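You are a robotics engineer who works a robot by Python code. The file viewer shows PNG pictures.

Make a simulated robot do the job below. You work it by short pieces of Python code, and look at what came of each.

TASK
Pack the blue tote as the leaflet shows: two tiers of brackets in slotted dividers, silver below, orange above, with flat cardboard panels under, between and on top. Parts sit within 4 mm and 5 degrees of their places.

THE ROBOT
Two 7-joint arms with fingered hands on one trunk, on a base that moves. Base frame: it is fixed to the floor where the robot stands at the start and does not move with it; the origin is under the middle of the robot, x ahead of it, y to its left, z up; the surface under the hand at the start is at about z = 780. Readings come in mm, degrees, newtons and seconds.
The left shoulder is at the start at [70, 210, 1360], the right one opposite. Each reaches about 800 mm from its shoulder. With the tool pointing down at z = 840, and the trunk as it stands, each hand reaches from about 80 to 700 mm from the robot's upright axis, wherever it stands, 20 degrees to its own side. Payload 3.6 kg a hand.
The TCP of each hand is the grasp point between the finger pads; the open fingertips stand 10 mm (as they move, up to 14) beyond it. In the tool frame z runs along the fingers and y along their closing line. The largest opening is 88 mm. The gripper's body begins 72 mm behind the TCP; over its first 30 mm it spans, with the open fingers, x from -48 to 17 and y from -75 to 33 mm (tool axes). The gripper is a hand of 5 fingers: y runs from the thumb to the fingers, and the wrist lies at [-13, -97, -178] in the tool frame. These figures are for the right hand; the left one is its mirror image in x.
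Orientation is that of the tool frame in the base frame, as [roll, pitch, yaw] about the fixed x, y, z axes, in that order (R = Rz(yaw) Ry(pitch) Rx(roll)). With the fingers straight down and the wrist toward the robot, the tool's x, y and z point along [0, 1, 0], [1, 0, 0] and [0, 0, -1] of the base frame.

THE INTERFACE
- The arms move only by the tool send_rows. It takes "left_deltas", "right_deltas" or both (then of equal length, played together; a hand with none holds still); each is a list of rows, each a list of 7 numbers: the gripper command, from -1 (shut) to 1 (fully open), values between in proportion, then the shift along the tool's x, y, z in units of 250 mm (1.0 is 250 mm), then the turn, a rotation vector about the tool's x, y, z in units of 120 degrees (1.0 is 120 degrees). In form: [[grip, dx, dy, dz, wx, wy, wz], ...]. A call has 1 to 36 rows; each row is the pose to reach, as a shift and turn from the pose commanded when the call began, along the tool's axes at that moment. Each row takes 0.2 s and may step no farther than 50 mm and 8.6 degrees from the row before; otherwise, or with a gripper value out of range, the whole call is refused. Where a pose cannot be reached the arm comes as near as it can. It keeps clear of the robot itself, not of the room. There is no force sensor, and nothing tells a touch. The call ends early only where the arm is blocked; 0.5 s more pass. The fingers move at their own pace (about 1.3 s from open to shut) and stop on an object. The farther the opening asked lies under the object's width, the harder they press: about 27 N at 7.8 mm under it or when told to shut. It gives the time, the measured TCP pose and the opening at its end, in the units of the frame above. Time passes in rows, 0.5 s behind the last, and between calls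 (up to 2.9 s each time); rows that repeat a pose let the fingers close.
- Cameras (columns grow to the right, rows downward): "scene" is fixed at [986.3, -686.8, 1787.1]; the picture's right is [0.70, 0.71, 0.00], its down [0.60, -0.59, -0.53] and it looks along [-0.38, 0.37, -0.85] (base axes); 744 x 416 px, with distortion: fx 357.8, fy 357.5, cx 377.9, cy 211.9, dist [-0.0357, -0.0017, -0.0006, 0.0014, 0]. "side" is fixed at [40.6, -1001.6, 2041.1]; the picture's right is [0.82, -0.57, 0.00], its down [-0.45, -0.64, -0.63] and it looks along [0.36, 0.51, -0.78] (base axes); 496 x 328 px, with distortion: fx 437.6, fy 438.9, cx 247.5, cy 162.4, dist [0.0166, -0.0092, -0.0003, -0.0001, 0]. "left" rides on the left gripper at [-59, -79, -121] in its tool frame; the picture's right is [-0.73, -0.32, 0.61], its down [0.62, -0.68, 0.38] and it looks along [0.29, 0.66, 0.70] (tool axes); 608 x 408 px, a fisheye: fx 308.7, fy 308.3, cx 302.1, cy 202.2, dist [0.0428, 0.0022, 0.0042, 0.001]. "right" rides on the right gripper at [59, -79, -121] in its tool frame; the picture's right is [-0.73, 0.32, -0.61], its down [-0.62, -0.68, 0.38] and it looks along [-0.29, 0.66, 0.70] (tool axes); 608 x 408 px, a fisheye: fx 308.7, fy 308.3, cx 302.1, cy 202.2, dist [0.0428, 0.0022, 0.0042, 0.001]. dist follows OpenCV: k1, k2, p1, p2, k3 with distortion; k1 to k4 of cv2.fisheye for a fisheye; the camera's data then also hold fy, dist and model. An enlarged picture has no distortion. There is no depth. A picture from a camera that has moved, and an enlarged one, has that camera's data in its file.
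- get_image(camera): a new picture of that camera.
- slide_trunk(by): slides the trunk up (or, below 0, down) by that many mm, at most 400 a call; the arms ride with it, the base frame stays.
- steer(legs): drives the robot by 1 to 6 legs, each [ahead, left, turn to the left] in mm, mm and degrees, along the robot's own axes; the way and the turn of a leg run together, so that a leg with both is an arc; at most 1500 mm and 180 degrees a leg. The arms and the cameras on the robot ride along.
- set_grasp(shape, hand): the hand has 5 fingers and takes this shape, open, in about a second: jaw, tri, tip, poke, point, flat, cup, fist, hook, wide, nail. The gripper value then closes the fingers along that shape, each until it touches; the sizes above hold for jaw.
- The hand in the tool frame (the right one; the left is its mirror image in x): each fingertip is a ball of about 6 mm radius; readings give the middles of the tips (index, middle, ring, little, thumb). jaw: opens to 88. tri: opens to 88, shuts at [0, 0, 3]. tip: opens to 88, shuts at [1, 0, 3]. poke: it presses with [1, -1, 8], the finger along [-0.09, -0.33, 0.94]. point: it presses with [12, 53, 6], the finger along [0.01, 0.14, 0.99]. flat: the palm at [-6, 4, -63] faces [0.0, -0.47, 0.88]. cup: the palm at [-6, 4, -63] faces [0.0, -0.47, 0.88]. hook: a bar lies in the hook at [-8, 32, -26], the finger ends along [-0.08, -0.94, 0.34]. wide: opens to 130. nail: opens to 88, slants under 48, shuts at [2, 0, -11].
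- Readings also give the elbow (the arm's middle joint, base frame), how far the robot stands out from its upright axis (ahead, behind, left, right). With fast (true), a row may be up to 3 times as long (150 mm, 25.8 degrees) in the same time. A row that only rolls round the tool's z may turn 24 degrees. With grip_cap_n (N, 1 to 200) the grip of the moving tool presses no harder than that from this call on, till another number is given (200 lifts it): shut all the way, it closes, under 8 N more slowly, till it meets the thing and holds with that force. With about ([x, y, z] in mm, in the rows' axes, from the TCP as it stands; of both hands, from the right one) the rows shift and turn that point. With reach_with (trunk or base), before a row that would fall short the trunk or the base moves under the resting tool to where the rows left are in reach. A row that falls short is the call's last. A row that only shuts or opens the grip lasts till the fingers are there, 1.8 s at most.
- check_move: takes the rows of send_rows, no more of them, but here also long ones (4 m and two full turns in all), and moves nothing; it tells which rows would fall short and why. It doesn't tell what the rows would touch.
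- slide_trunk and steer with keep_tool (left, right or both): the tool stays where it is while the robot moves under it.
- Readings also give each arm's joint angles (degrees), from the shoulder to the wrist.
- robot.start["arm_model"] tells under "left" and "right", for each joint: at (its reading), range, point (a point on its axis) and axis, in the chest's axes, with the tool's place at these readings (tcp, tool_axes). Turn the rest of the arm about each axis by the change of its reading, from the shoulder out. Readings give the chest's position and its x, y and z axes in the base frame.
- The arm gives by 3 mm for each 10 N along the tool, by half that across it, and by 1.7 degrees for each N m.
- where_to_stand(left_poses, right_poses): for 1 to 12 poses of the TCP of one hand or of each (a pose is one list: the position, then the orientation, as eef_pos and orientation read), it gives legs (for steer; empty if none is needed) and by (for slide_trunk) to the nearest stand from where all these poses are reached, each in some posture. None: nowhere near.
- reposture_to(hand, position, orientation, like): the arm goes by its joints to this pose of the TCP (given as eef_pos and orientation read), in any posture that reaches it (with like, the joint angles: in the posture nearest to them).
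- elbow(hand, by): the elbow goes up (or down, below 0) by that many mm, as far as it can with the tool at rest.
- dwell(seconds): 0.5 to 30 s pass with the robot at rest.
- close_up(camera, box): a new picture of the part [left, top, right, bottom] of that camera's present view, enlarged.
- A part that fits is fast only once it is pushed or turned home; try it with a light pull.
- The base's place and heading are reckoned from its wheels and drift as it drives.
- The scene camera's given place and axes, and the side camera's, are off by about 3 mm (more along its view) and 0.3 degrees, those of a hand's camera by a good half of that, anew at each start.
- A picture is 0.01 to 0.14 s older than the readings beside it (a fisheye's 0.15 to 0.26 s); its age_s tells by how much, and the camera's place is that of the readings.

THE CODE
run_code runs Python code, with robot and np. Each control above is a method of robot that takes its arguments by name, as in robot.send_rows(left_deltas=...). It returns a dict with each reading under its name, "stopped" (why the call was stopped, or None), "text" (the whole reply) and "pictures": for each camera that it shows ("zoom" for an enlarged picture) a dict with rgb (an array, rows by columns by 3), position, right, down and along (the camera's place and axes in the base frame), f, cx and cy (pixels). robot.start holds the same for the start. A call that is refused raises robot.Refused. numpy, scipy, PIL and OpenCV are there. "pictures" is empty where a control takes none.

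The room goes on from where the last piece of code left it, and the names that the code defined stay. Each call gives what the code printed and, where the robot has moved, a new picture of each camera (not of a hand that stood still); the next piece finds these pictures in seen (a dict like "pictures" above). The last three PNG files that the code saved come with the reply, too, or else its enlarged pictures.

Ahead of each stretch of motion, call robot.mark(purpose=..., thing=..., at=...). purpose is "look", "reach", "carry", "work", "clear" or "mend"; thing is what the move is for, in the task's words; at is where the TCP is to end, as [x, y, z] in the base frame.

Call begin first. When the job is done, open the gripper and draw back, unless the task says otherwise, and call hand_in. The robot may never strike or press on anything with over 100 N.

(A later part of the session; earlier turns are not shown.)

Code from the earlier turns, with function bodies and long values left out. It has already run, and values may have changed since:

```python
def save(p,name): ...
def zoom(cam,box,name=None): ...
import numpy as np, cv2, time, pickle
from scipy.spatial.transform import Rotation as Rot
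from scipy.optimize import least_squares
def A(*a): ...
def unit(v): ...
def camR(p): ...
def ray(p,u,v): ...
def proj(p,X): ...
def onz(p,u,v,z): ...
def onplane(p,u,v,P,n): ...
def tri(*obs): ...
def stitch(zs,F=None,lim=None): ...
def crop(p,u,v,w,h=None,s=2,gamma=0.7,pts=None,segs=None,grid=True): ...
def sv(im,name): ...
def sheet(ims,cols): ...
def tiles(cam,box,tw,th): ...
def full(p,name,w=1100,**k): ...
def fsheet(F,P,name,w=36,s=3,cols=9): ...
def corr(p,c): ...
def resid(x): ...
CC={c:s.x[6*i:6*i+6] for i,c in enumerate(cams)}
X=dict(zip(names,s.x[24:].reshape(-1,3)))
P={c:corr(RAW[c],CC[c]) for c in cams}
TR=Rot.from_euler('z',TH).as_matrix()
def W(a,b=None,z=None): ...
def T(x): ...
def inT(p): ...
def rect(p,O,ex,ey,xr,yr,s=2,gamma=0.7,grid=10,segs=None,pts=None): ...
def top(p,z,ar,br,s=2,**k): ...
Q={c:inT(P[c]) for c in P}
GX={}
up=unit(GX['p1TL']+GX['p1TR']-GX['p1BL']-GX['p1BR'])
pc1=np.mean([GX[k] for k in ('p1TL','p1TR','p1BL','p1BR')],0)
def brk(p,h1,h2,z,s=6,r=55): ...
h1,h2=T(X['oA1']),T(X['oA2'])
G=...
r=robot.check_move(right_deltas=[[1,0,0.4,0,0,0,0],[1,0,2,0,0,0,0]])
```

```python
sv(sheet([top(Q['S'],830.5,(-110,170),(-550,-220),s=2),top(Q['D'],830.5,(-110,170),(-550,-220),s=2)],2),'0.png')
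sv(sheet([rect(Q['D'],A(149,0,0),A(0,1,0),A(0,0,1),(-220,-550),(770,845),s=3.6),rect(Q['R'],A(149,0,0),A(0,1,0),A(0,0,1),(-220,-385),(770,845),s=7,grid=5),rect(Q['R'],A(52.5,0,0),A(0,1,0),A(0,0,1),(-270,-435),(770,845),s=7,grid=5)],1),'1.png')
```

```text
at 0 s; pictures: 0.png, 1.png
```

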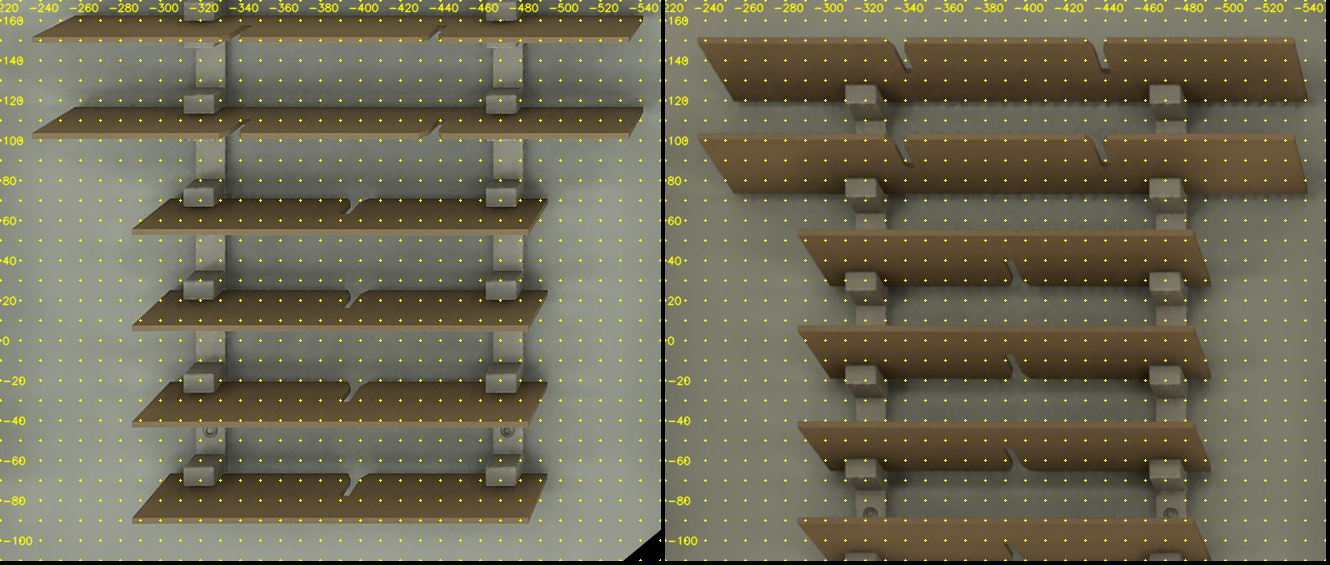

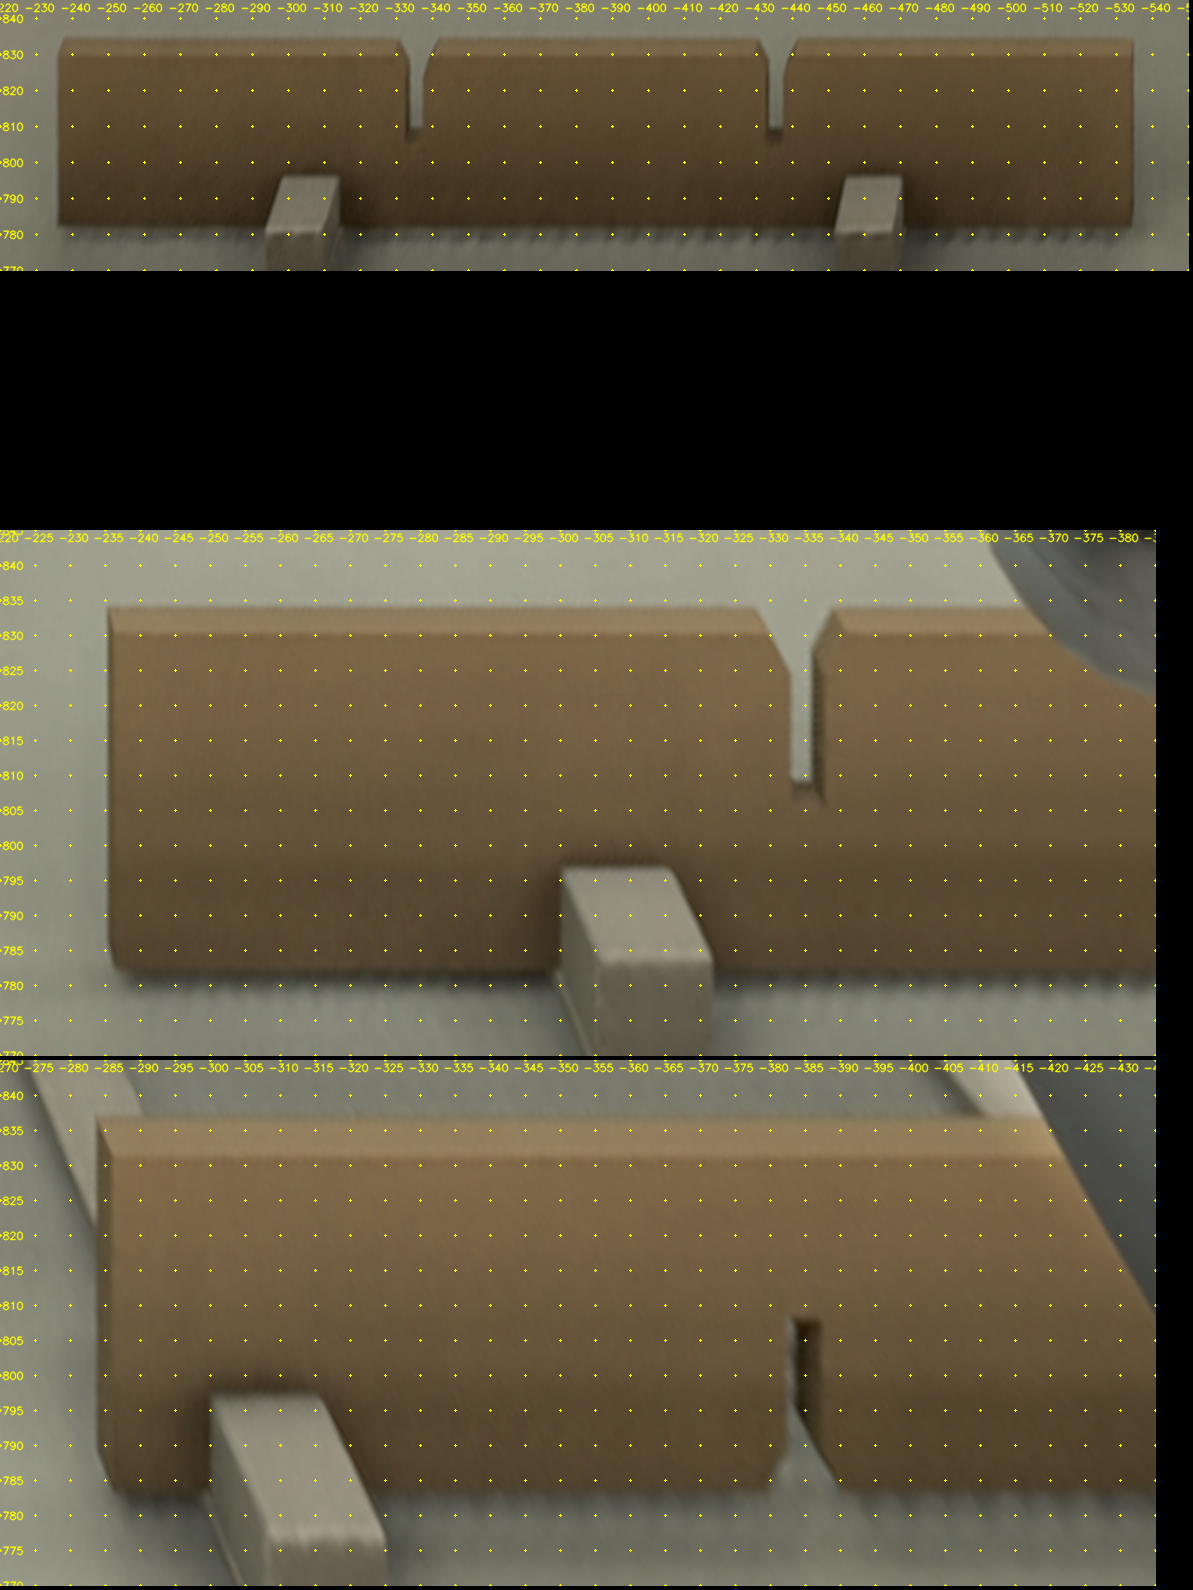

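```python
S1=inT(corr(stitch(tiles('scene',[215,0,500,140],124,69)),CC['S']))
D1=inT(corr(stitch(tiles('side',[0,0,200,328],124,81)),CC['D']))
S1w=corr(stitch([zoom('scene',[0,0,372,208]),zoom('scene',[372,0,744,208])]),CC['S'])
full(S1,'0.png',1400); full(D1,'1.png',1100)
```

```text
at 0 s; pictures: 0.png, 1.png
```

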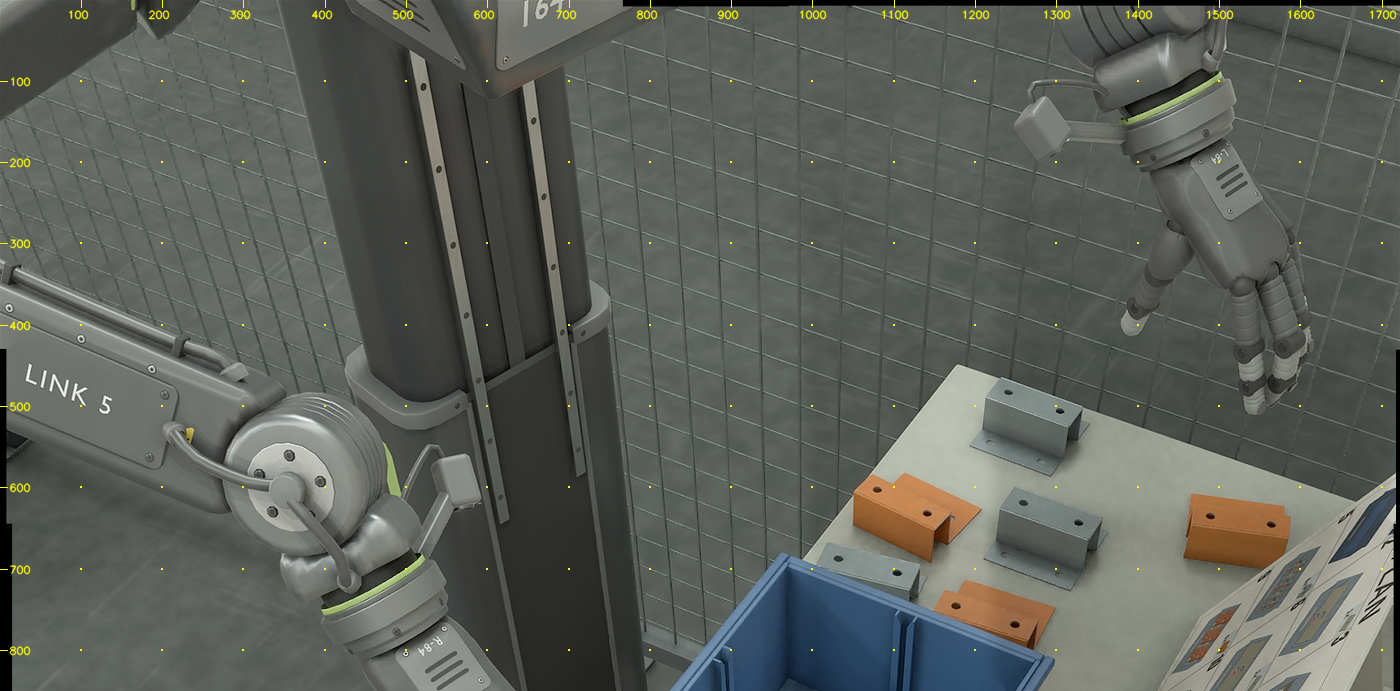

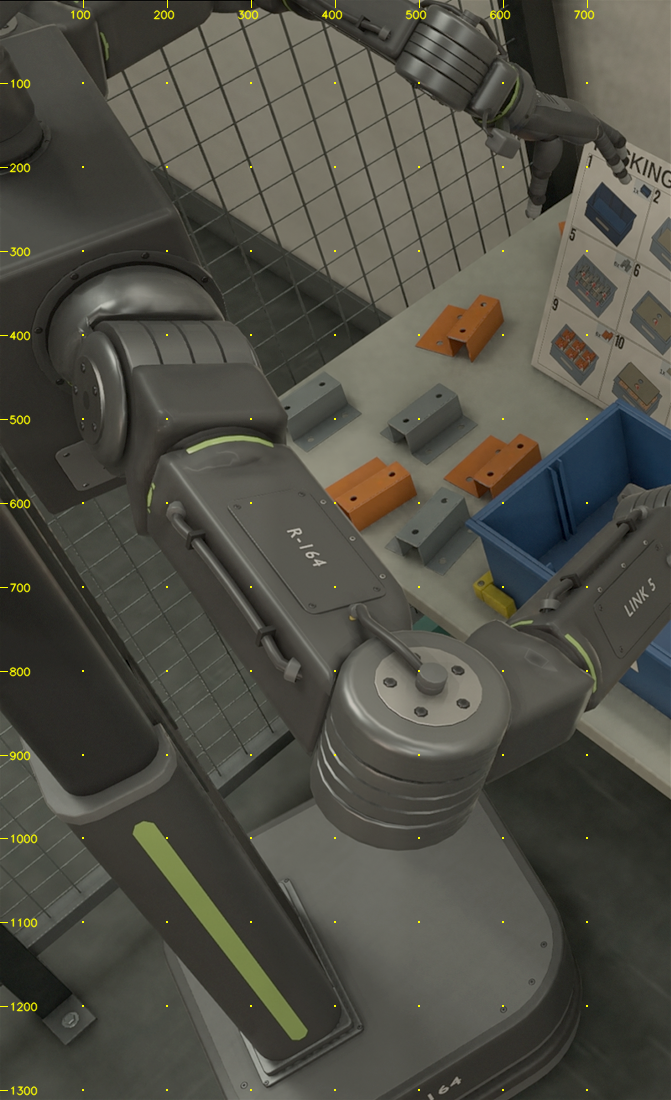

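```python
def sym(p,a,b):
    d1,d2=ray(p,*a),ray(p,*b); o=p['position']
    def f(t): 
        X1,X2=W(o+t[0]*d1),W(o+t[1]*d2); return [X1[0]-X2[0],X1[2]-X2[2],X1[1]+X2[1]]
    s=least_squares(f,[1500,1500]); return W(o+s.x[0]*d1),W(o+s.x[1]*d2)
print('rails',sym(S1,(620,640),(715,585)))
x,e=tri((S1,510,505),(D1,200,918)); print('collar',W(x),e)
for y in (-130,-110,-90): print('chest corner',W(onplane(S1,610,118,T(A(0,y,0)),A(0,1,0)@TR)))
for y in (-130,-110,-90): print('chest top corner',W(onplane(D1,205,250,T(A(0,y,0)),A(0,1,0)@TR)))
print('base', [W(onz(D1,u,v,300)) for u,v in [(575,945),(655,1100),(665,1150),(620,1215),(330,1310)]])
S=Q['S'];D=Q['D'];L=Q['L'];R_=Q['R']
print('table',onz(S,937,68,780.5),onz(S,1820,378,780.5),onz(S,8,1235,780.5),onz(S,8,1440,780.5),onz(S,1180,2000,780.5))
print('leaflet',tri((S,1325,663),(D,1122,281),(L,607,415))[0],tri((S,969,849),(L,1098,959))[0],tri((D,492,440),(L,472,1697))[0],onplane(S,1594,121,A(316,0,0),A(1,0,0)),onz(S,1283,990,782),onz(S,1519,487,782))
BR={'sA':((788,310),(861,327)),'sB':((1018,240),(1086,264)),'sC':((998,102),(1062,126)),'sD':((1504,825),(1496,898)),'sE':((1524,714),(1611,746)),'sF':((1584,540),(1663,576)),
'oA':((997,954),(933,1011)),'oB':((1279,1029),(1198,1065)),'oC':((933,368),(1007,390)),'oD':((836,224),(898,253)),'oE':((1248,257),(1324,267)),'oF':((1524,363),(1584,335))}
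fsheet({k:{'S':v[0]} for k,v in BR.items()}|{k+'2':{'S':v[1]} for k,v in BR.items()},Q,'0.png',w=24,s=4,cols=12)
for k,(p1,p2) in BR.items():
    a,b=onz(S,*p1,814.5),onz(S,*p2,814.5); print(k,(a+b)/2,np.linalg.norm(a-b).round(1),np.degrees(np.arctan2((b-a)[1],(b-a)[0])).round(1))
print(T(A(0,0,0)))
```

```text
rails (array([-55.69, -44.31, 739.02]), array([-54.06,  44.31, 737.4 ]))
collar [ -67.72 -103.67  876.81] [4.1 4.1]
chest corner [ 160.82 -130.   1239.06]
chest corner [ 131.29 -110.   1219.4 ]
chest corner [ 101.75  -90.   1199.74]
chest top corner [ 126.27 -130.   1431.77]
chest top corner [ 128.28 -110.   1417.8 ]
chest top corner [ 130.29  -90.   1403.83]
base [array([212.91,  60.67, 300.  ]), array([ 199.21, -154.18,  300.  ]), array([ 181.72, -208.9 ,  300.  ]), array([ 111.9 , -243.68,  300.  ]), array([-163.91, -166.91,  300.  ])]
table [-156.62  571.22  780.5 ] [497.24 566.16 780.5 ] [-159.7  -493.76  780.5 ] [ -90.87 -577.43  780.5 ] [ 499.76 -526.23  780.5 ]
leaflet [ 316.87  -44.31 1043.37] [165.96 -44.93 782.26] [162.   375.26 778.72] [ 316.    309.07 1089.56] [357.3  -44.26 782.  ] [353.54 374.43 782.  ]
sA [-89.74 263.74 814.5 ] 50.0 10.5
sB [ 13.95 393.43 814.5 ] 49.6 0.8
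sC [-58.87 515.12 814.5 ] 50.5 -2.0
sD [432.22  68.89 814.5 ] 49.5 -76.6
sE [437.19 173.61 814.5 ] 50.4 2.2
sF [427.4  315.15 814.5 ] 50.2 -5.6
oA [ 209.18 -141.92  814.5 ] 49.8 -106.9
oB [ 350.34 -107.97  814.5 ] 49.4 -125.7
oC [ 17.52 260.09 814.5 ] 50.3 6.0
oD [-100.58  345.31  814.5 ] 49.9 -6.0
oE [154.69 460.03 814.5 ] 50.3 17.8
oF [336.36 467.2  814.5 ] 50.7 59.1
[-370.36  258.11    0.  ]
at 0 s; pictures: 0.png
```

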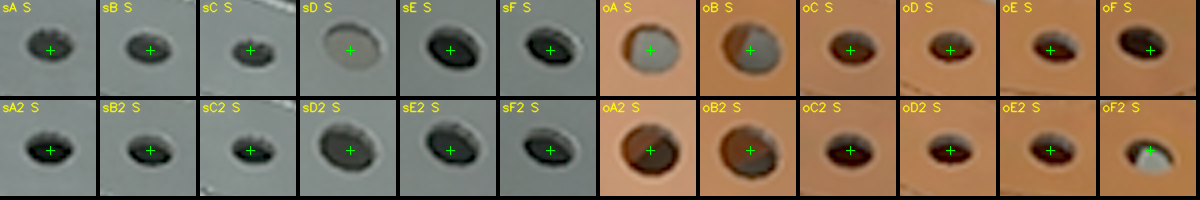

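```python
def Reul(o): return Rot.from_euler('xyz',o,degrees=True).as_matrix()
st=robot.start
def inTool(p,pos,R):
    q=dict(p); q['position']=(p['position']-pos)@R
    for k in ('right','down','along'): q[k]=np.asarray(p[k])@R
    return q
pR,RR=A(*st['right_eef_pos']),Reul(st['right_orientation']); pL,RL=A(*st['left_eef_pos']),Reul(st['left_orientation'])
HS=inTool(P['S'],pR,RR); HD=inTool(P['D'],pR,RR); HR=inTool(P['R'],pR,RR)
tipsR=[A(*t) for t in st['right_fingertips']]
print(HS['position'],HD['position'],HR['position'])
u,v=proj(HS,A(0,0,-60)); a=crop(HS,u,v,300,400,s=2,pts=tipsR)
u,v=proj(HD,A(0,0,-60)); b=crop(HD,u,v,400,400,s=2,pts=tipsR)
sv(sheet([a,b],2),'0.png')
sv(crop(HR,1620,1280,760,800,s=1.2,pts=tipsR),'1.png')
z=corr(zoom('side',[135,0,195,55]),CC['D']); HL=inTool(z,pL,RL); print(HL['position'])
sv(crop(HL,248,162,496,324,s=2,pts=[A(*t) for t in st['left_fingertips']]),'2.png')
```

```text
[-314.06  557.72 -745.39] [-624.57 -391.74 -995.33] [  60.33  -78.52 -120.23]
[-1112.75  -472.91  -913.79]
at 0 s; pictures: 0.png, 1.png, 2.png
```

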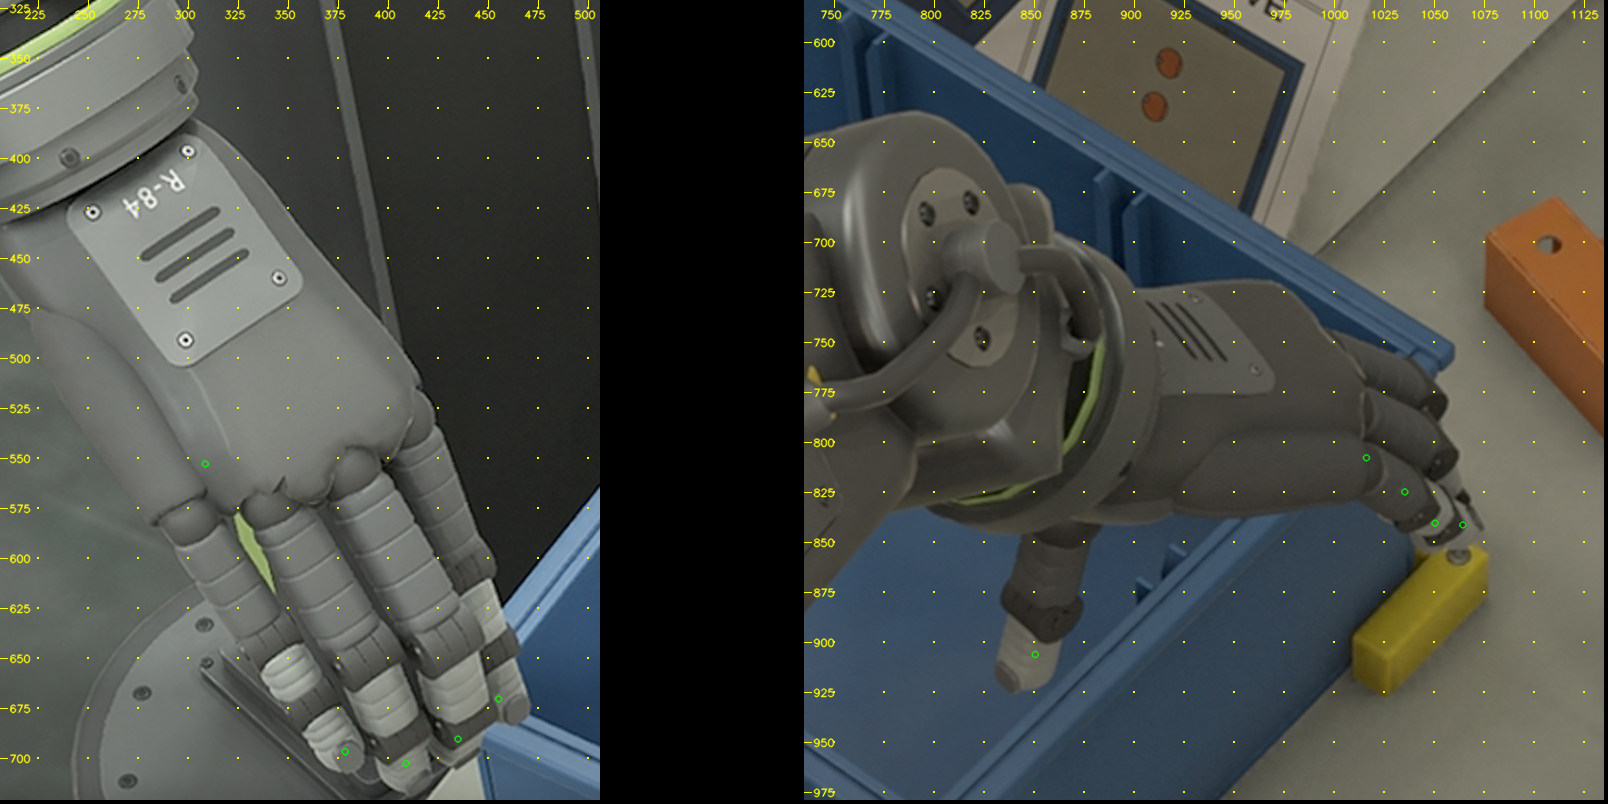

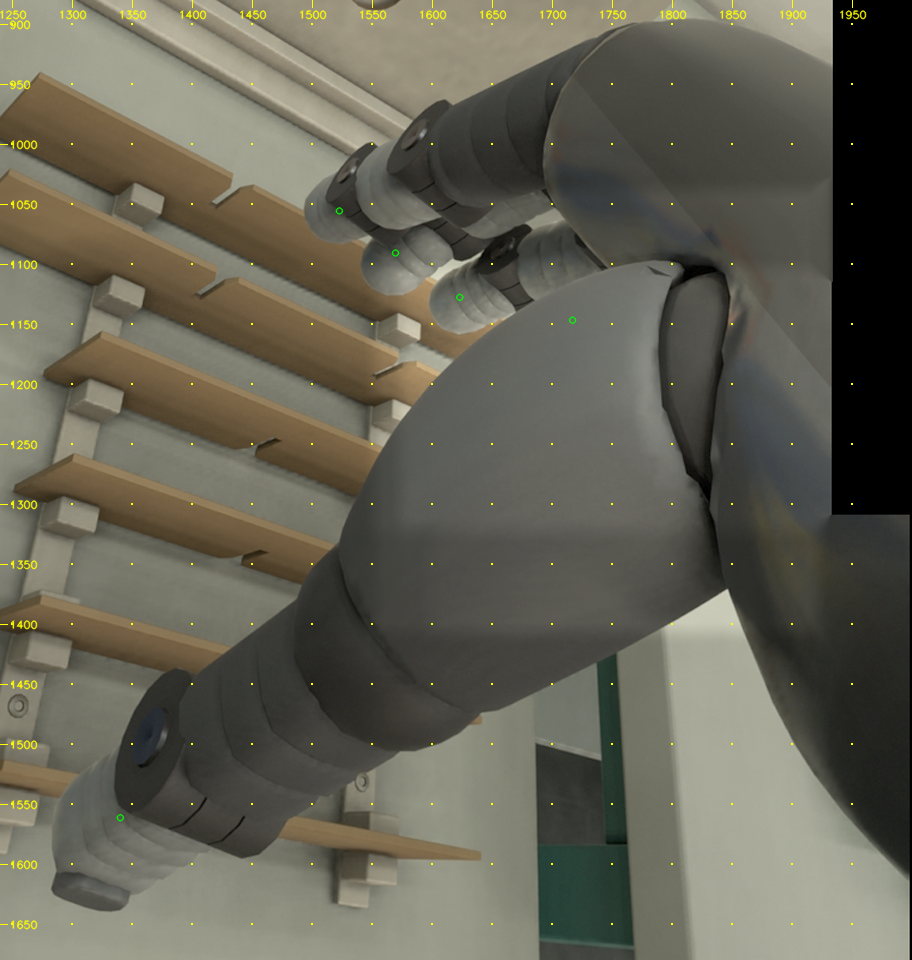

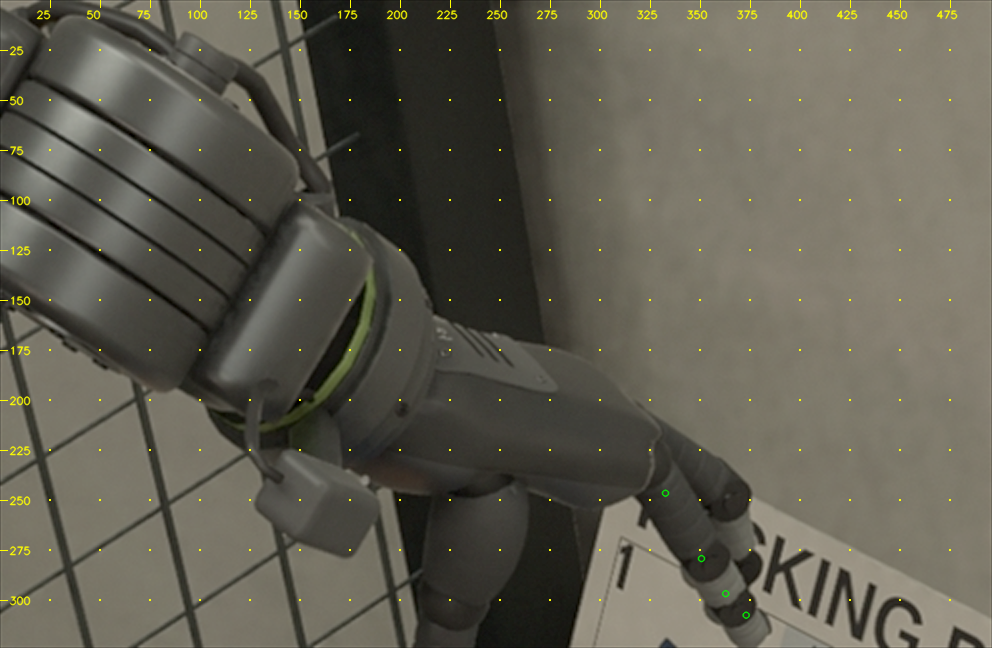

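```python
ex=A(1,0,0)
for n,uv,x in [('idx DIP pin',(1533,1022),13),('idx PIP pin',(1586,991),16),('thumb IP pin',(1363,1493),9),('thumb MCP',(1570,1425),0),('thumb base',(1700,1270),-3),('idx MCP',(1770,990),11)]:
    print(n,[onplane(HR,*uv,A(xx,0,0),ex) for xx in (x-3,x,x+3)])
print('little MCP',tri((HS,300,584),(HD,1015,820)))
print('little PIP',tri((HS,333,645),(HD,1042,838)))
print('ring MCP',tri((HS,345,575),(HD,1020,792)))
print('ring PIP',tri((HS,380,652),(HD,1051,807)))
print('mid PIP',tri((HS,430,638),(HD,1047,780)))
print('thumb IP',tri((HR,1400,1520),(HD,854,886)))
print('thumb MCP',tri((HR,1570,1420),(HD,862,838)))
print('idx PIP',tri((HR,1615,1020),(HS,440,602)))
print('idx DIP',tri((HR,1550,1040),(HS,452,645)))
print('idx MCP',tri((HR,1770,990),(HS,408,530)))
HS1=inTool(corr(stitch([zoom('scene',[260,50,340,120])]),CC['S']),pR,RR)
pts=[A(59,-79,-121),A(-13,-97,-178),A(-13,-64,-134),A(-13,-45,-109)]
sv(crop(HS1,372,208,500,417,s=2,pts=pts),'0.png')
print([proj(HS1,p) for p in pts], HS1['f'])
```

```text
idx DIP pin [array([10.  , 46.68, -8.01]), array([ 13.  ,  39.22, -14.7 ]), array([ 16.  ,  31.76, -21.39])]
idx PIP pin [array([ 13.  ,  37.55, -29.52]), array([ 16.  ,  30.19, -35.27]), array([ 19.  ,  22.83, -41.02])]
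thumb IP pin [array([  6.  , -44.44, -10.84]), array([  9.  , -46.32, -16.88]), array([ 12.  , -48.2 , -22.92])]
thumb MCP [array([ -3.  , -33.52, -36.39]), array([ -0.  , -35.65, -40.36]), array([  3.  , -37.78, -44.33])]
thumb base [array([ -6.  , -12.95, -49.32]), array([ -3.  , -15.92, -52.53]), array([  0.  , -18.88, -55.74])]
idx MCP [array([  8.  ,  15.83, -66.68]), array([ 11.  ,  10.42, -69.75]), array([ 14.  ,   5.01, -72.82])]
little MCP (array([-42.03,  14.83, -64.37]), array([1.2, 1.2]))
little PIP (array([-42.1 ,  30.37, -38.5 ]), array([0.7, 0.7]))
ring MCP (array([-28.1 ,  25.76, -65.  ]), array([3.3, 3.3]))
ring PIP (array([-28.8 ,  45.32, -36.11]), array([0.3, 0.3]))
mid PIP (array([-10.5 ,  54.18, -34.12]), array([2.7, 2.7]))
thumb IP (array([  0.47, -45.84, -12.17]), array([0.6, 0.6]))
thumb MCP (array([  2.27, -38.04, -42.77]), array([1.4, 1.4]))
idx PIP (array([  8.05,  37.06, -30.49]), array([2.1, 2.1]))
idx DIP (array([ 6.59, 44.88, -9.52]), array([0.9, 0.9]))
idx MCP (array([  8.03,  21.45, -64.33]), array([2.8, 2.8]))
[array([417.4, 315.9]), array([225.53, 268.76]), array([298.56, 392.37]), array([338.57, 459.78])] 2078.6
at 0 s; pictures: 0.png
```

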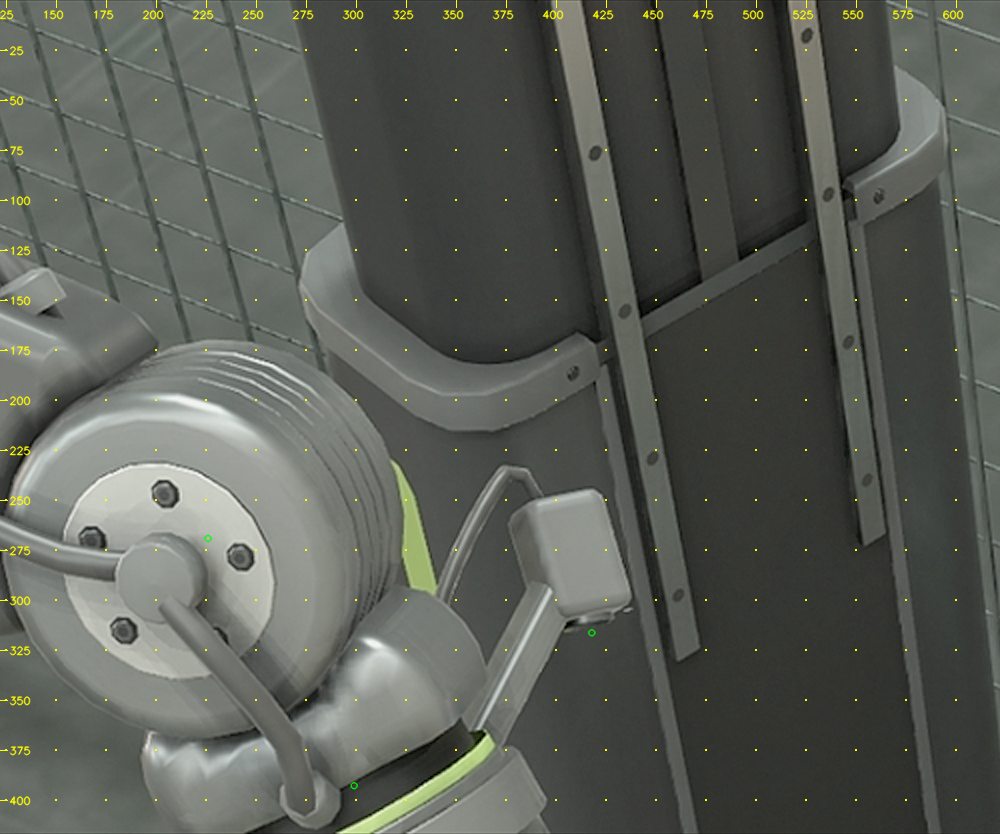

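```python
lib3=r'''
def rv(ax,deg):
    a=np.radians(deg); K=np.array([[0,-ax[2],ax[1]],[ax[2],0,-ax[0]],[-ax[1],ax[0],0]]); return np.eye(3)+np.sin(a)*K+(1-np.cos(a))*K@K
def Rx(d): return rv(A(1,0,0),d)
def Ry(d): return rv(A(0,1,0),d)
def Rz(d): return rv(A(0,0,1),d)
def Reul(o): return Rot.from_euler('xyz',o,degrees=True).as_matrix()
def eul(R): return Rot.from_matrix(R).as_euler('xyz',degrees=True)
def ortho(M): u,s,v=np.linalg.svd(M); return u@v
class Arm:
    def __init__(s,m,side):
        s.side=side; s.lim=np.array(m['range']); q0=np.array(m['at']); ax=[unit(a) for a in m['axis']]; pt=[A(*p) for p in m['point']]
        Rt=ortho(np.array(m['tool_axes']).T); pT=A(*m['tcp'])
        for i in range(7):
            R=rv(ax[i],-q0[i])
            for j in range(i+1,7): ax[j]=R@ax[j]; pt[j]=pt[i]+R@(pt[j]-pt[i])
            Rt=R@Rt; pT=pt[i]+R@(pT-pt[i])
        s.ax,s.pt,s.Rt,s.pT=ax,pt,Rt,pT
        s.S=pt[1]; s.wt=Rt.T@(pt[5]-pT)
        s.g4=np.linspace(-20,150,341); s.d4=np.array([np.linalg.norm(pt[3]+rv(ax[3],g)@(pt[5]-pt[3])-s.S) for g in s.g4]); k=s.d4.argmax(); s.g4,s.d4=s.g4[k:],s.d4[k:]
    def fk(s,q):
        R=np.eye(3); t=np.zeros(3); pts=[]; axs=[]
        for i in range(7):
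            pts.append(R@s.pt[i]+t); axs.append(R@s.ax[i]); Ri=rv(s.ax[i],q[i]); t=R@(s.pt[i]-Ri@s.pt[i])+t; R=R@Ri
        return R@s.pT+t,R@s.Rt,pts,axs
    def dec(s,R,i):
        a,b,c=s.ax[i:i+3]; v=R@c; out=[]
        k1=a@c-(a@b)*(b@c); k2=a@np.cross(b,c); k3=a@v-(a@b)*(b@c); r=np.hypot(k1,k2)
        for sg in (1,-1):
            q2=np.degrees(np.arctan2(k2,k1)+sg*np.arccos(np.clip(k3/r,-1,1))); u=rv(b,q2)@c
            q1=np.degrees(np.arctan2(a@np.cross(u,v),u@v-(a@u)*(a@v))); M=rv(b,-q2)@rv(a,-q1)@R; w=M@b
            q3=np.degrees(np.arctan2(c@np.cross(b,w),b@w-(c@b)*(c@w))); q=(A(q1,q2,q3)+180)%360-180
            out.append(q)
        return out
    def ik(s,p,R,psis=np.arange(-180,180,6.),mg=0):
        w=p+R@s.wt-s.S; d=np.linalg.norm(w)
        if d>s.d4[0] or d<s.d4[-1]: return []
        q4=np.interp(-d,-s.d4,s.g4)
        if not s.lim[3,0]<=q4<=s.lim[3,1]-mg: return []
        R4=rv(s.ax[3],q4); w0=unit(s.pt[3]+R4@(s.pt[5]-s.pt[3])-s.S); e0=s.pt[3]-s.S; e0=unit(e0-w0*(e0@w0)); B0=np.stack([w0,e0,np.cross(w0,e0)],1)
        u=w/d; dn=unit(A(0,0,-1)+u*u[2]); sg=1 if s.side=='left' else -1; out=[]
        for ps in psis:
            e=rv(u,sg*ps)@dn; Rs=np.stack([u,e,np.cross(u,e)],1)@B0.T
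            for qa in s.dec(Rs,0):
                if (qa<s.lim[:3,0]+mg).any() or (qa>s.lim[:3,1]-mg).any(): continue
                for qb in s.dec((Rs@R4).T@R@s.Rt.T,4):
                    if (qb<s.lim[4:,0]+mg).any() or (qb>s.lim[4:,1]-mg).any(): continue
                    out.append((ps,np.r_[qa,q4,qb]))
        return out
def chestT(st):
    """stand = (a,b,heading in the tote frame,chest z)"""
    R=Rz(st[2]); return A(st[0],st[1],st[3])+R@A(6,0,0),R
def Rdown(yaw,tilt=0,side=0):
    """tool down, tool y at yaw from a; tilt>0: wrist lowered (tips point ahead); side: about tool y"""
    return Rz(yaw)@np.array([[0,1,0],[1,0,0],[0,0,-1.]])@Rx(-tilt)@Ry(side)
def seg(a,b,r,n=None):
    a,b=np.asarray(a,float),np.asarray(b,float); n=n or max(2,int(np.linalg.norm(b-a)/(0.6*np.mean(r)))+1)
    rr=np.linspace(r[0],r[1],n) if np.ndim(r) else np.full(n,r); return np.c_[np.linspace(a,b,n),rr]
def bow(M,Tp,L1,L2,sg):
    d=Tp-M; D=np.linalg.norm(d); u=d/D; x=np.clip((L1*L1-L2*L2+D*D)/(2*D),0,L1); h=np.sqrt(max(L1*L1-x*x,0)); n=unit(np.cross(A(1,0,0),u)); n=n*np.sign(n[1])*sg
    return M+u*x+n*h
def handS(side,w,fingers=True):
    y=w/2+6; o=[]
    if fingers:
        for M,Tp,L1,L2 in [(A(10,17,-67),A(5,y,3),40.7,35.5),(A(-10,22,-68),A(-9,y,3),43.3,37.5),(A(-27,20,-67),A(-23,y,0),39,38),(A(-41,12,-64),A(-36,y,-12),32,30)]:
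            Pp=bow(M,Tp,L1,L2,1); o+=[seg(M,Pp,8),seg(Pp,Tp,(8,6))]
        M=A(-3,-25,-75);Tp=A(0,-y,2); Pp=bow(M,Tp,36,44,-1); o+=[seg(M,Pp,(15,11)),seg(Pp,Tp,(10,6))]
    for x in (3,-15,-33): o.append(seg((x,14,-72),(x*0.7-4,-40,-105),(14,18)))
    o.append(seg((-13,-52,-118),(-13,-70,-142),36)); o.append(seg((61,-84,-126),(66,-95,-138),13)); o.append(seg((61,-90,-132),(20,-65,-130),7))
    o=np.vstack(o)
    if side=='left': o[:,0]*=-1
    return o
def armS(arm,q):
    p,R,pts,axs=arm.fk(q)
    E=pts[3]; Wr=pts[5]; Sx=pts[1]
    e1=Sx+axs[2]*((E-Sx)@axs[2]); e2=Wr+axs[4]*((E-Wr)@axs[4])
    return np.vstack([seg(Sx,e1,55),seg(E-25*axs[3],E+25*axs[3],58,3),seg(e2,Wr,42),seg(Wr-18*axs[5],Wr+18*axs[5],50,3)])
def sdbox(Pn,c,h,R=None):
    d=Pn-c
    if R is not None: d=d@R
    q=np.abs(d)-h; return np.linalg.norm(np.maximum(q,0),axis=1)+np.minimum(q.max(1),0)
def bx(a,b,z): return (A(np.mean(a),np.mean(b),np.mean(z)),A(abs(a[1]-a[0])/2,abs(b[1]-b[0])/2,abs(z[1]-z[0])/2),None)
ENV={'table':bx((-160,500),(-580,570),(740,780.5)),'wall':bx((508,600),(-2000,1000),(0,2500)),
 'leaf':(A(241.5,165.5,913),A(3,210,152),Ry(30)),'fin1':bx((240,346),(10,20),(780,960)),'fin2':bx((240,346),(310,320),(780,960)),
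 'toteN':bx((-112,-100),(-162,162),(780,901)),'toteF':bx((100,112),(-162,162),(780,901)),'toteL':bx((-112,112),(150,162),(780,901)),'toteR':bx((-112,112),(-162,-150),(780,901)),
 'ribL':bx((-8,8),(144,150),(780,901)),'ribR':bx((-8,8),(-150,-144),(780,901)),
 'rib1':bx((94,100),(42,58),(780,901)),'rib2':bx((94,100),(-58,-42),(780,901)),'rib3':bx((-100,-94),(42,58),(780,901)),'rib4':bx((-100,-94),(-58,-42),(780,901)),
 'fence':bx((-1500,520),(700,720),(0,2000)),'table2':bx((-200,500),(-1500,-600),(740,800))}
for i in range(3):
    ENV['pan%d'%(i+1)]=(A(307.5+50*i,-385,875.7),A(2,142,92),Ry(18.7))
for i in range(6): ENV['div%d'%(i+1)]=bx((-91.5+48*i,-88.5+48*i),(-484,-286) if i<4 else (-534,-236),(782,830))
def clear(Sp,skip=(),env=None):
    best=(1e9,None)
    for k,(c,h,R) in (env or ENV).items():
        if k in skip: continue
        d=(sdbox(Sp[:,:3],c,h,R)-Sp[:,3]).min()
        if d<best[0]: best=(round(float(d),1),k)
    return best
def place(Sp,p,R): return np.c_[Sp[:,:3]@R.T+p,Sp[:,3]]
BODY={'chest':bx((-60,128),(-110,110),(-140,60)),'col':bx((-200,-55),(-105,105),(-1300,300))}
def options(side,p,R,st,skip=(),mg=2,psis=np.arange(-180,180,6.)):
    c,Rc=chestT(st); arm=ARM[side]; out=[]
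    for ps,q in arm.ik(Rc.T@(p-c),Rc.T@R,psis,mg):
        Sp=armS(arm,q); sb=clear(Sp[6:],env=BODY)[0]; ce=clear(place(Sp,c,Rc),skip)
        out.append((ps,q,ce,sb,float(np.minimum(q-arm.lim[:,0],arm.lim[:,1]-q).min())))
    return out
'''
open('lib3.py','w').write(lib3); exec(lib3)
ARM={k:Arm(robot.start['arm_model'][k],k) for k in ('left','right')}
for k,a in ARM.items():
    print(k,np.array(a.ax).round(2).tolist(),np.array(a.pt).round(0).tolist(),a.wt,a.d4[0],a.g4[0],np.interp(144,a.g4,a.d4))
    q=np.array(robot.start['arm_model'][k]['at']); p,R,_,_=a.fk(q); print(p)
    t=time.time(); so=a.ik(p,R); print(time.time()-t,len(so)); 
    for ps,qq in so[::3]: print(ps,qq.round(0),np.linalg.norm(a.fk(qq)[0]-p).round(1))
print(Rdown(0,20))
```

```text
left [[0.0, -1.0, 0.0], [1.0, 0.0, 0.0], [-0.0, 0.0, 1.0], [0.0, -1.0, 0.0], [-0.0, 0.0, 1.0], [0.0, -1.0, 0.0], [-0.0, 0.0, 1.0]] [[67.0, 144.0, 0.0], [67.0, 211.0, 0.0], [67.0, 211.0, -92.0], [97.0, 211.0, -307.0], [68.0, 211.0, -400.0], [68.0, 211.0, -598.0], [68.0, 211.0, -653.0]] [  12.7   -96.95 -177.87] 600.7222515894125 11.0 240.60563738963936
[ 504.4  112.5 -233.8]
0.0437467098236084 18
90.0 [  83.   43.  -93.  119. -135.   78.  -99.] 0.2
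96.0 [  90.   43. -101.  119.   47.  -74.   85.] 0.1
108.0 [ 103.   39. -116.  119. -130.   66.  -87.] 0.2
114.0 [ 108.   37. -123.  119.   52.  -62.   96.] 0.1
126.0 [ 118.   31. -134.  119. -127.   54.  -76.] 0.2
132.0 [ 122.   27. -139.  119.   54.  -50.  108.] 0.1
right [[0.0, -1.0, 0.0], [-1.0, 0.0, -0.0], [0.0, -0.0, -1.0], [-0.0, -1.0, 0.0], [0.0, -0.0, -1.0], [0.0, -1.0, 0.0], [0.0, -0.0, -1.0]] [[67.0, -141.0, 0.0], [67.0, -209.0, 0.0], [67.0, -209.0, -91.0], [97.0, -209.0, -306.0], [68.0, -209.0, -399.0], [68.0, -210.0, -597.0], [68.0, -210.0, -652.0]] [ -12.57  -96.86 -177.84] 600.7410618723643 11.0 240.53636031059312
[ 422.5 -374.4 -312.8]
0.05236649513244629 55
-150.0 [118.   5. 146. 122. 135.  53.  33.] 0.3
-144.0 [ 115.    1.  143.  122.  -45.  -56. -143.] 0.2
-132.0 [109.  -7. 136. 122. 136.  64.  46.] 0.3
-126.0 [ 105.  -11.  133.  122.  -43.  -68. -130.] 0.2
-114.0 [ 97. -17. 125. 122. 140.  75.  59.] 0.3
-108.0 [  92.  -20.  120.  122.  -39.  -78. -117.] 0.2
48.0 [-12.  42.  16. 122.  40. -75.  11.] 0.1
60.0 [ -16.   52.   12.  122. -137.   68. -161.] 0.1
66.0 [-17.  57.  11. 122.  44. -64.  23.] 0.1
78.0 [ -21.   67.    7.  122. -135.   57. -148.] 0.1
84.0 [-22.  72.   6. 122.  45. -53.  37.] 0.1
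96.0 [ -25.   82.    2.  122. -136.   45. -133.] 0.1
102.0 [-27.  87.   1. 122.  43. -42.  52.] 0.1
114.0 [ -30.   97.   -2.  122. -142.   35. -114.] 0.1
120.0 [-32. 103.  -4. 122.  34. -32.  74.] 0.1
132.0 [ -35.  113.   -7.  122. -158.   27.  -87.] 0.1
144.0 [-38. 123. -10. 122.   5. -24. 118.] 0.1
162.0 [-44. 138. -16. 122. 159.  26. -25.] 0.1
168.0 [-45. 143. -18. 122. -28. -29. 166.] 0.1
[[ 0.    0.94  0.34]
 [ 1.    0.    0.  ]
 [ 0.    0.34 -0.94]]
at 0 s; pictures: none, as the robot has not moved
```

```python
nrm=A(up[2],0,-up[0])
def zoomAt(cam,Xw,size,view=None):
    """enlarged picture about a base-frame point"""
    p=view or robot.get_image(camera=cam)['pictures'][cam]
    c=(np.asarray(Xw)-p['position'])@camR(p); H,Wd=p['rgb'].shape[:2]; k=p['dist']
    if p['model']=='fisheye':
        r=np.hypot(c[0],c[1]); th=np.arctan2(r,c[2]); td=th*(1+k[0]*th**2+k[1]*th**4+k[2]*th**6+k[3]*th**8); u=p['cx']+p['f']*td*c[0]/r; v=p['cy']+p['fy']*td*c[1]/r; w=h=size
    else:
        x,y=c[0]/c[2],c[1]/c[2]; r2=x*x+y*y; s=1+k[0]*r2+k[1]*r2*r2; u=p['cx']+p['f']*x*s; v=p['cy']+p['fy']*y*s; w=size; h=size*H/Wd
    x0=int(np.clip(u-w/2,0,Wd-w)); y0=int(np.clip(v-h/2,0,H-h))
    return zoom(cam,[x0,y0,x0+int(w),y0+int(h)])
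key={'scene':'S','side':'D','left':'L','right':'R'}
ims=[]
for cam,sz in (('right',70),('side',60),('left',70),('scene',70)):
    z=inT(corr(zoomAt(cam,W(pc1),sz),CC[key[cam]])); d=unit(pc1-z['position']); print(cam,d@up/(d@nrm),d[1]/(d@nrm))
    ims.append(rect(z,pc1,A(0,1,0),up,(25,-25),(-50,50),s=6,grid=5,gamma=0.6))
sv(sheet(ims,4),'0.png')
sv(crop(Q['S'],1050,1480,420,420,s=2,gamma=0.45),'1.png')
```

```text
right -0.2693060728057043 -0.4788046333306961
side -0.6436077354898209 0.262282916918347
left -0.7622405553483415 -1.6103684555107851
scene -3.955797681904293 1.3363795333844242
at 0 s; pictures: 0.png, 1.png
```

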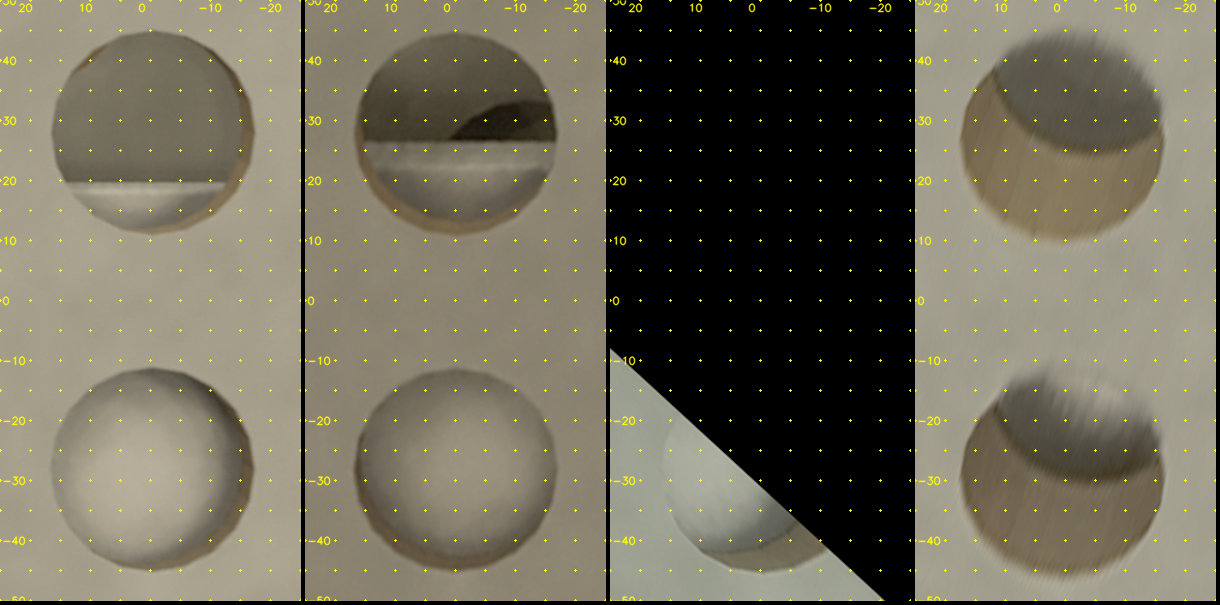

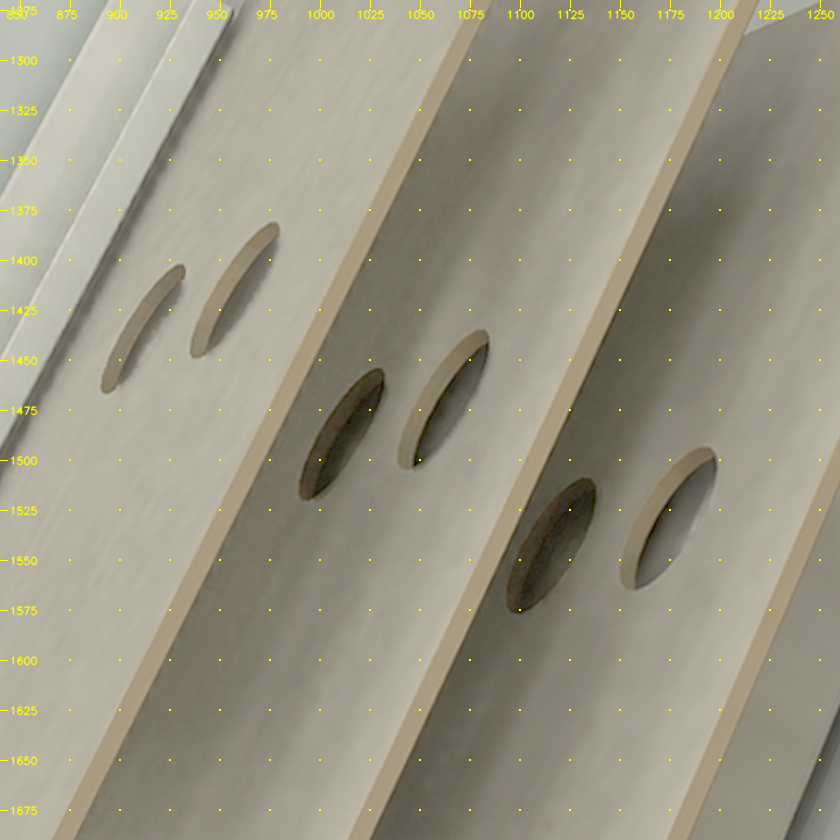

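```python
def best(side,p,R,st,skip=(),psis=np.arange(-30,181,10.)):
    o=options(side,p,R,st,skip,psis=psis)
    if not o: return None
    sc=[min(x[2][0],x[3],2*x[4]) for x in o]; k=int(np.argmax(sc)); return sc[k],o[k]
BRK={'sA':(-89.7,263.7,10.5),'sB':(14,393.4,0.8),'sC':(-58.9,515.1,-2),'sD':(432.2,68.9,-76.6),'sE':(437.2,173.6,2.2),'sF':(427.4,315.2,-5.6),
 'oA':(209.2,-141.9,73.1),'oB':(350.3,-108,54.3),'oC':(17.5,260.1,6),'oD':(-100.6,345.3,-6),'oE':(154.7,460,17.8),'oF':(336.4,467.2,59.1)}
t=time.time()
for name in ('sD','sE','sF'):
    a,b,an=BRK[name]
    for side in ('left','right'):
        for yaw in (an+90,an-90):
            for tilt in (0,-20):
                p=A(a,b,806); R=Rdown(yaw,tilt); hc=clear(place(handS(side,45),p,R),('table',)); res=[]
                for sa in (-200,-140):
                    for sb in (-200,0,200):
                        for hz in (1200,1300):
                            r=best(side,p,R,(sa,sb,0,hz))
                            if r: res.append((round(r[0]),sa,sb,hz,r[1][0]))
                res.sort(reverse=True); print(name,side,round(yaw),tilt,hc,res[:3])
print(time.time()-t)
```

```text
sD left 13 0 (11.8, 'fin1') [(-36, -140, 0, 1300, np.float64(50.0)), (-36, -140, -200, 1200, np.float64(30.0)), (-36, -200, 0, 1200, np.float64(120.0))]
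sD left 13 -20 (19.1, 'wall') [(6, -140, 0, 1200, np.float64(140.0)), (1, -140, 0, 1300, np.float64(130.0)), (0, -140, -200, 1300, np.float64(140.0))]
sD left -167 0 (-31.3, 'wall') []
sD left -167 -20 (20.0, 'wall') [(-10, -140, -200, 1200, np.float64(140.0)), (-14, -140, 0, 1200, np.float64(140.0))]
sD right 13 0 (-6.9, 'fin1') [(-29, -140, 0, 1200, np.float64(70.0)), (-35, -140, 200, 1300, np.float64(70.0)), (-35, -200, 200, 1200, np.float64(110.0))]
sD right 13 -20 (11.4, 'wall') [(5, -140, 200, 1300, np.float64(140.0)), (4, -140, 200, 1200, np.float64(140.0)), (-3, -140, 0, 1200, np.float64(140.0))]
sD right -167 0 (-44.9, 'wall') []
sD right -167 -20 (6.6, 'wall') [(-9, -140, 200, 1200, np.float64(140.0))]
sE left 92 0 (-11.8, 'wall') [(3, -140, 0, 1200, np.float64(140.0)), (-2, -140, -200, 1200, np.float64(140.0)), (-7, -140, -200, 1300, np.float64(140.0))]
sE left 92 -20 (-9.8, 'wall') [(12, -140, 0, 1200, np.float64(130.0)), (10, -140, 0, 1300, np.float64(130.0)), (3, -140, -200, 1200, np.float64(140.0))]
sE left -88 0 (21.4, 'wall') [(4, -140, 200, 1200, np.float64(140.0)), (1, -140, 0, 1200, np.float64(140.0))]
sE left -88 -20 (20.6, 'wall') [(9, -140, 0, 1300, np.float64(130.0)), (6, -140, 0, 1200, np.float64(140.0)), (2, -140, 200, 1200, np.float64(140.0))]
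sE right 92 0 (19.1, 'wall') [(2, -140, 200, 1200, np.float64(140.0))]
sE right 92 -20 (21.1, 'wall') [(0, -140, 200, 1200, np.float64(140.0))]
sE right -88 0 (-4.5, 'wall') []
sE right -88 -20 (-6.5, 'wall') [(8, -140, 200, 1200, np.float64(140.0))]
sF left 84 0 (11.2, 'wall') [(-6, -140, 200, 1200, np.float64(140.0)), (-9, -140, 0, 1300, np.float64(140.0)), (-14, -140, 0, 1200, np.float64(130.0))]
sF left 84 -20 (6.0, 'wall') [(7, -140, 200, 1200, np.float64(130.0)), (6, -140, 200, 1300, np.float64(130.0)), (5, -140, 0, 1300, np.float64(140.0))]
sF left -96 0 (24.8, 'wall') [(8, -140, 200, 1200, np.float64(120.0)), (-18, -140, 0, 1200, np.float64(140.0))]
sF left -96 -20 (30.0, 'wall') [(12, -140, 200, 1300, np.float64(130.0)), (8, -140, 200, 1200, np.float64(130.0)), (8, -140, 0, 1200, np.float64(140.0))]
sF right 84 0 (30.6, 'wall') [(-12, -140, 200, 1200, np.float64(140.0))]
sF right 84 -20 (16.9, 'fin2') []
sF right -96 0 (-7.4, 'wall') []
sF right -96 -20 (-2.2, 'wall') []
4.1501078605651855
at 0 s; pictures: none, as the robot has not moved
```

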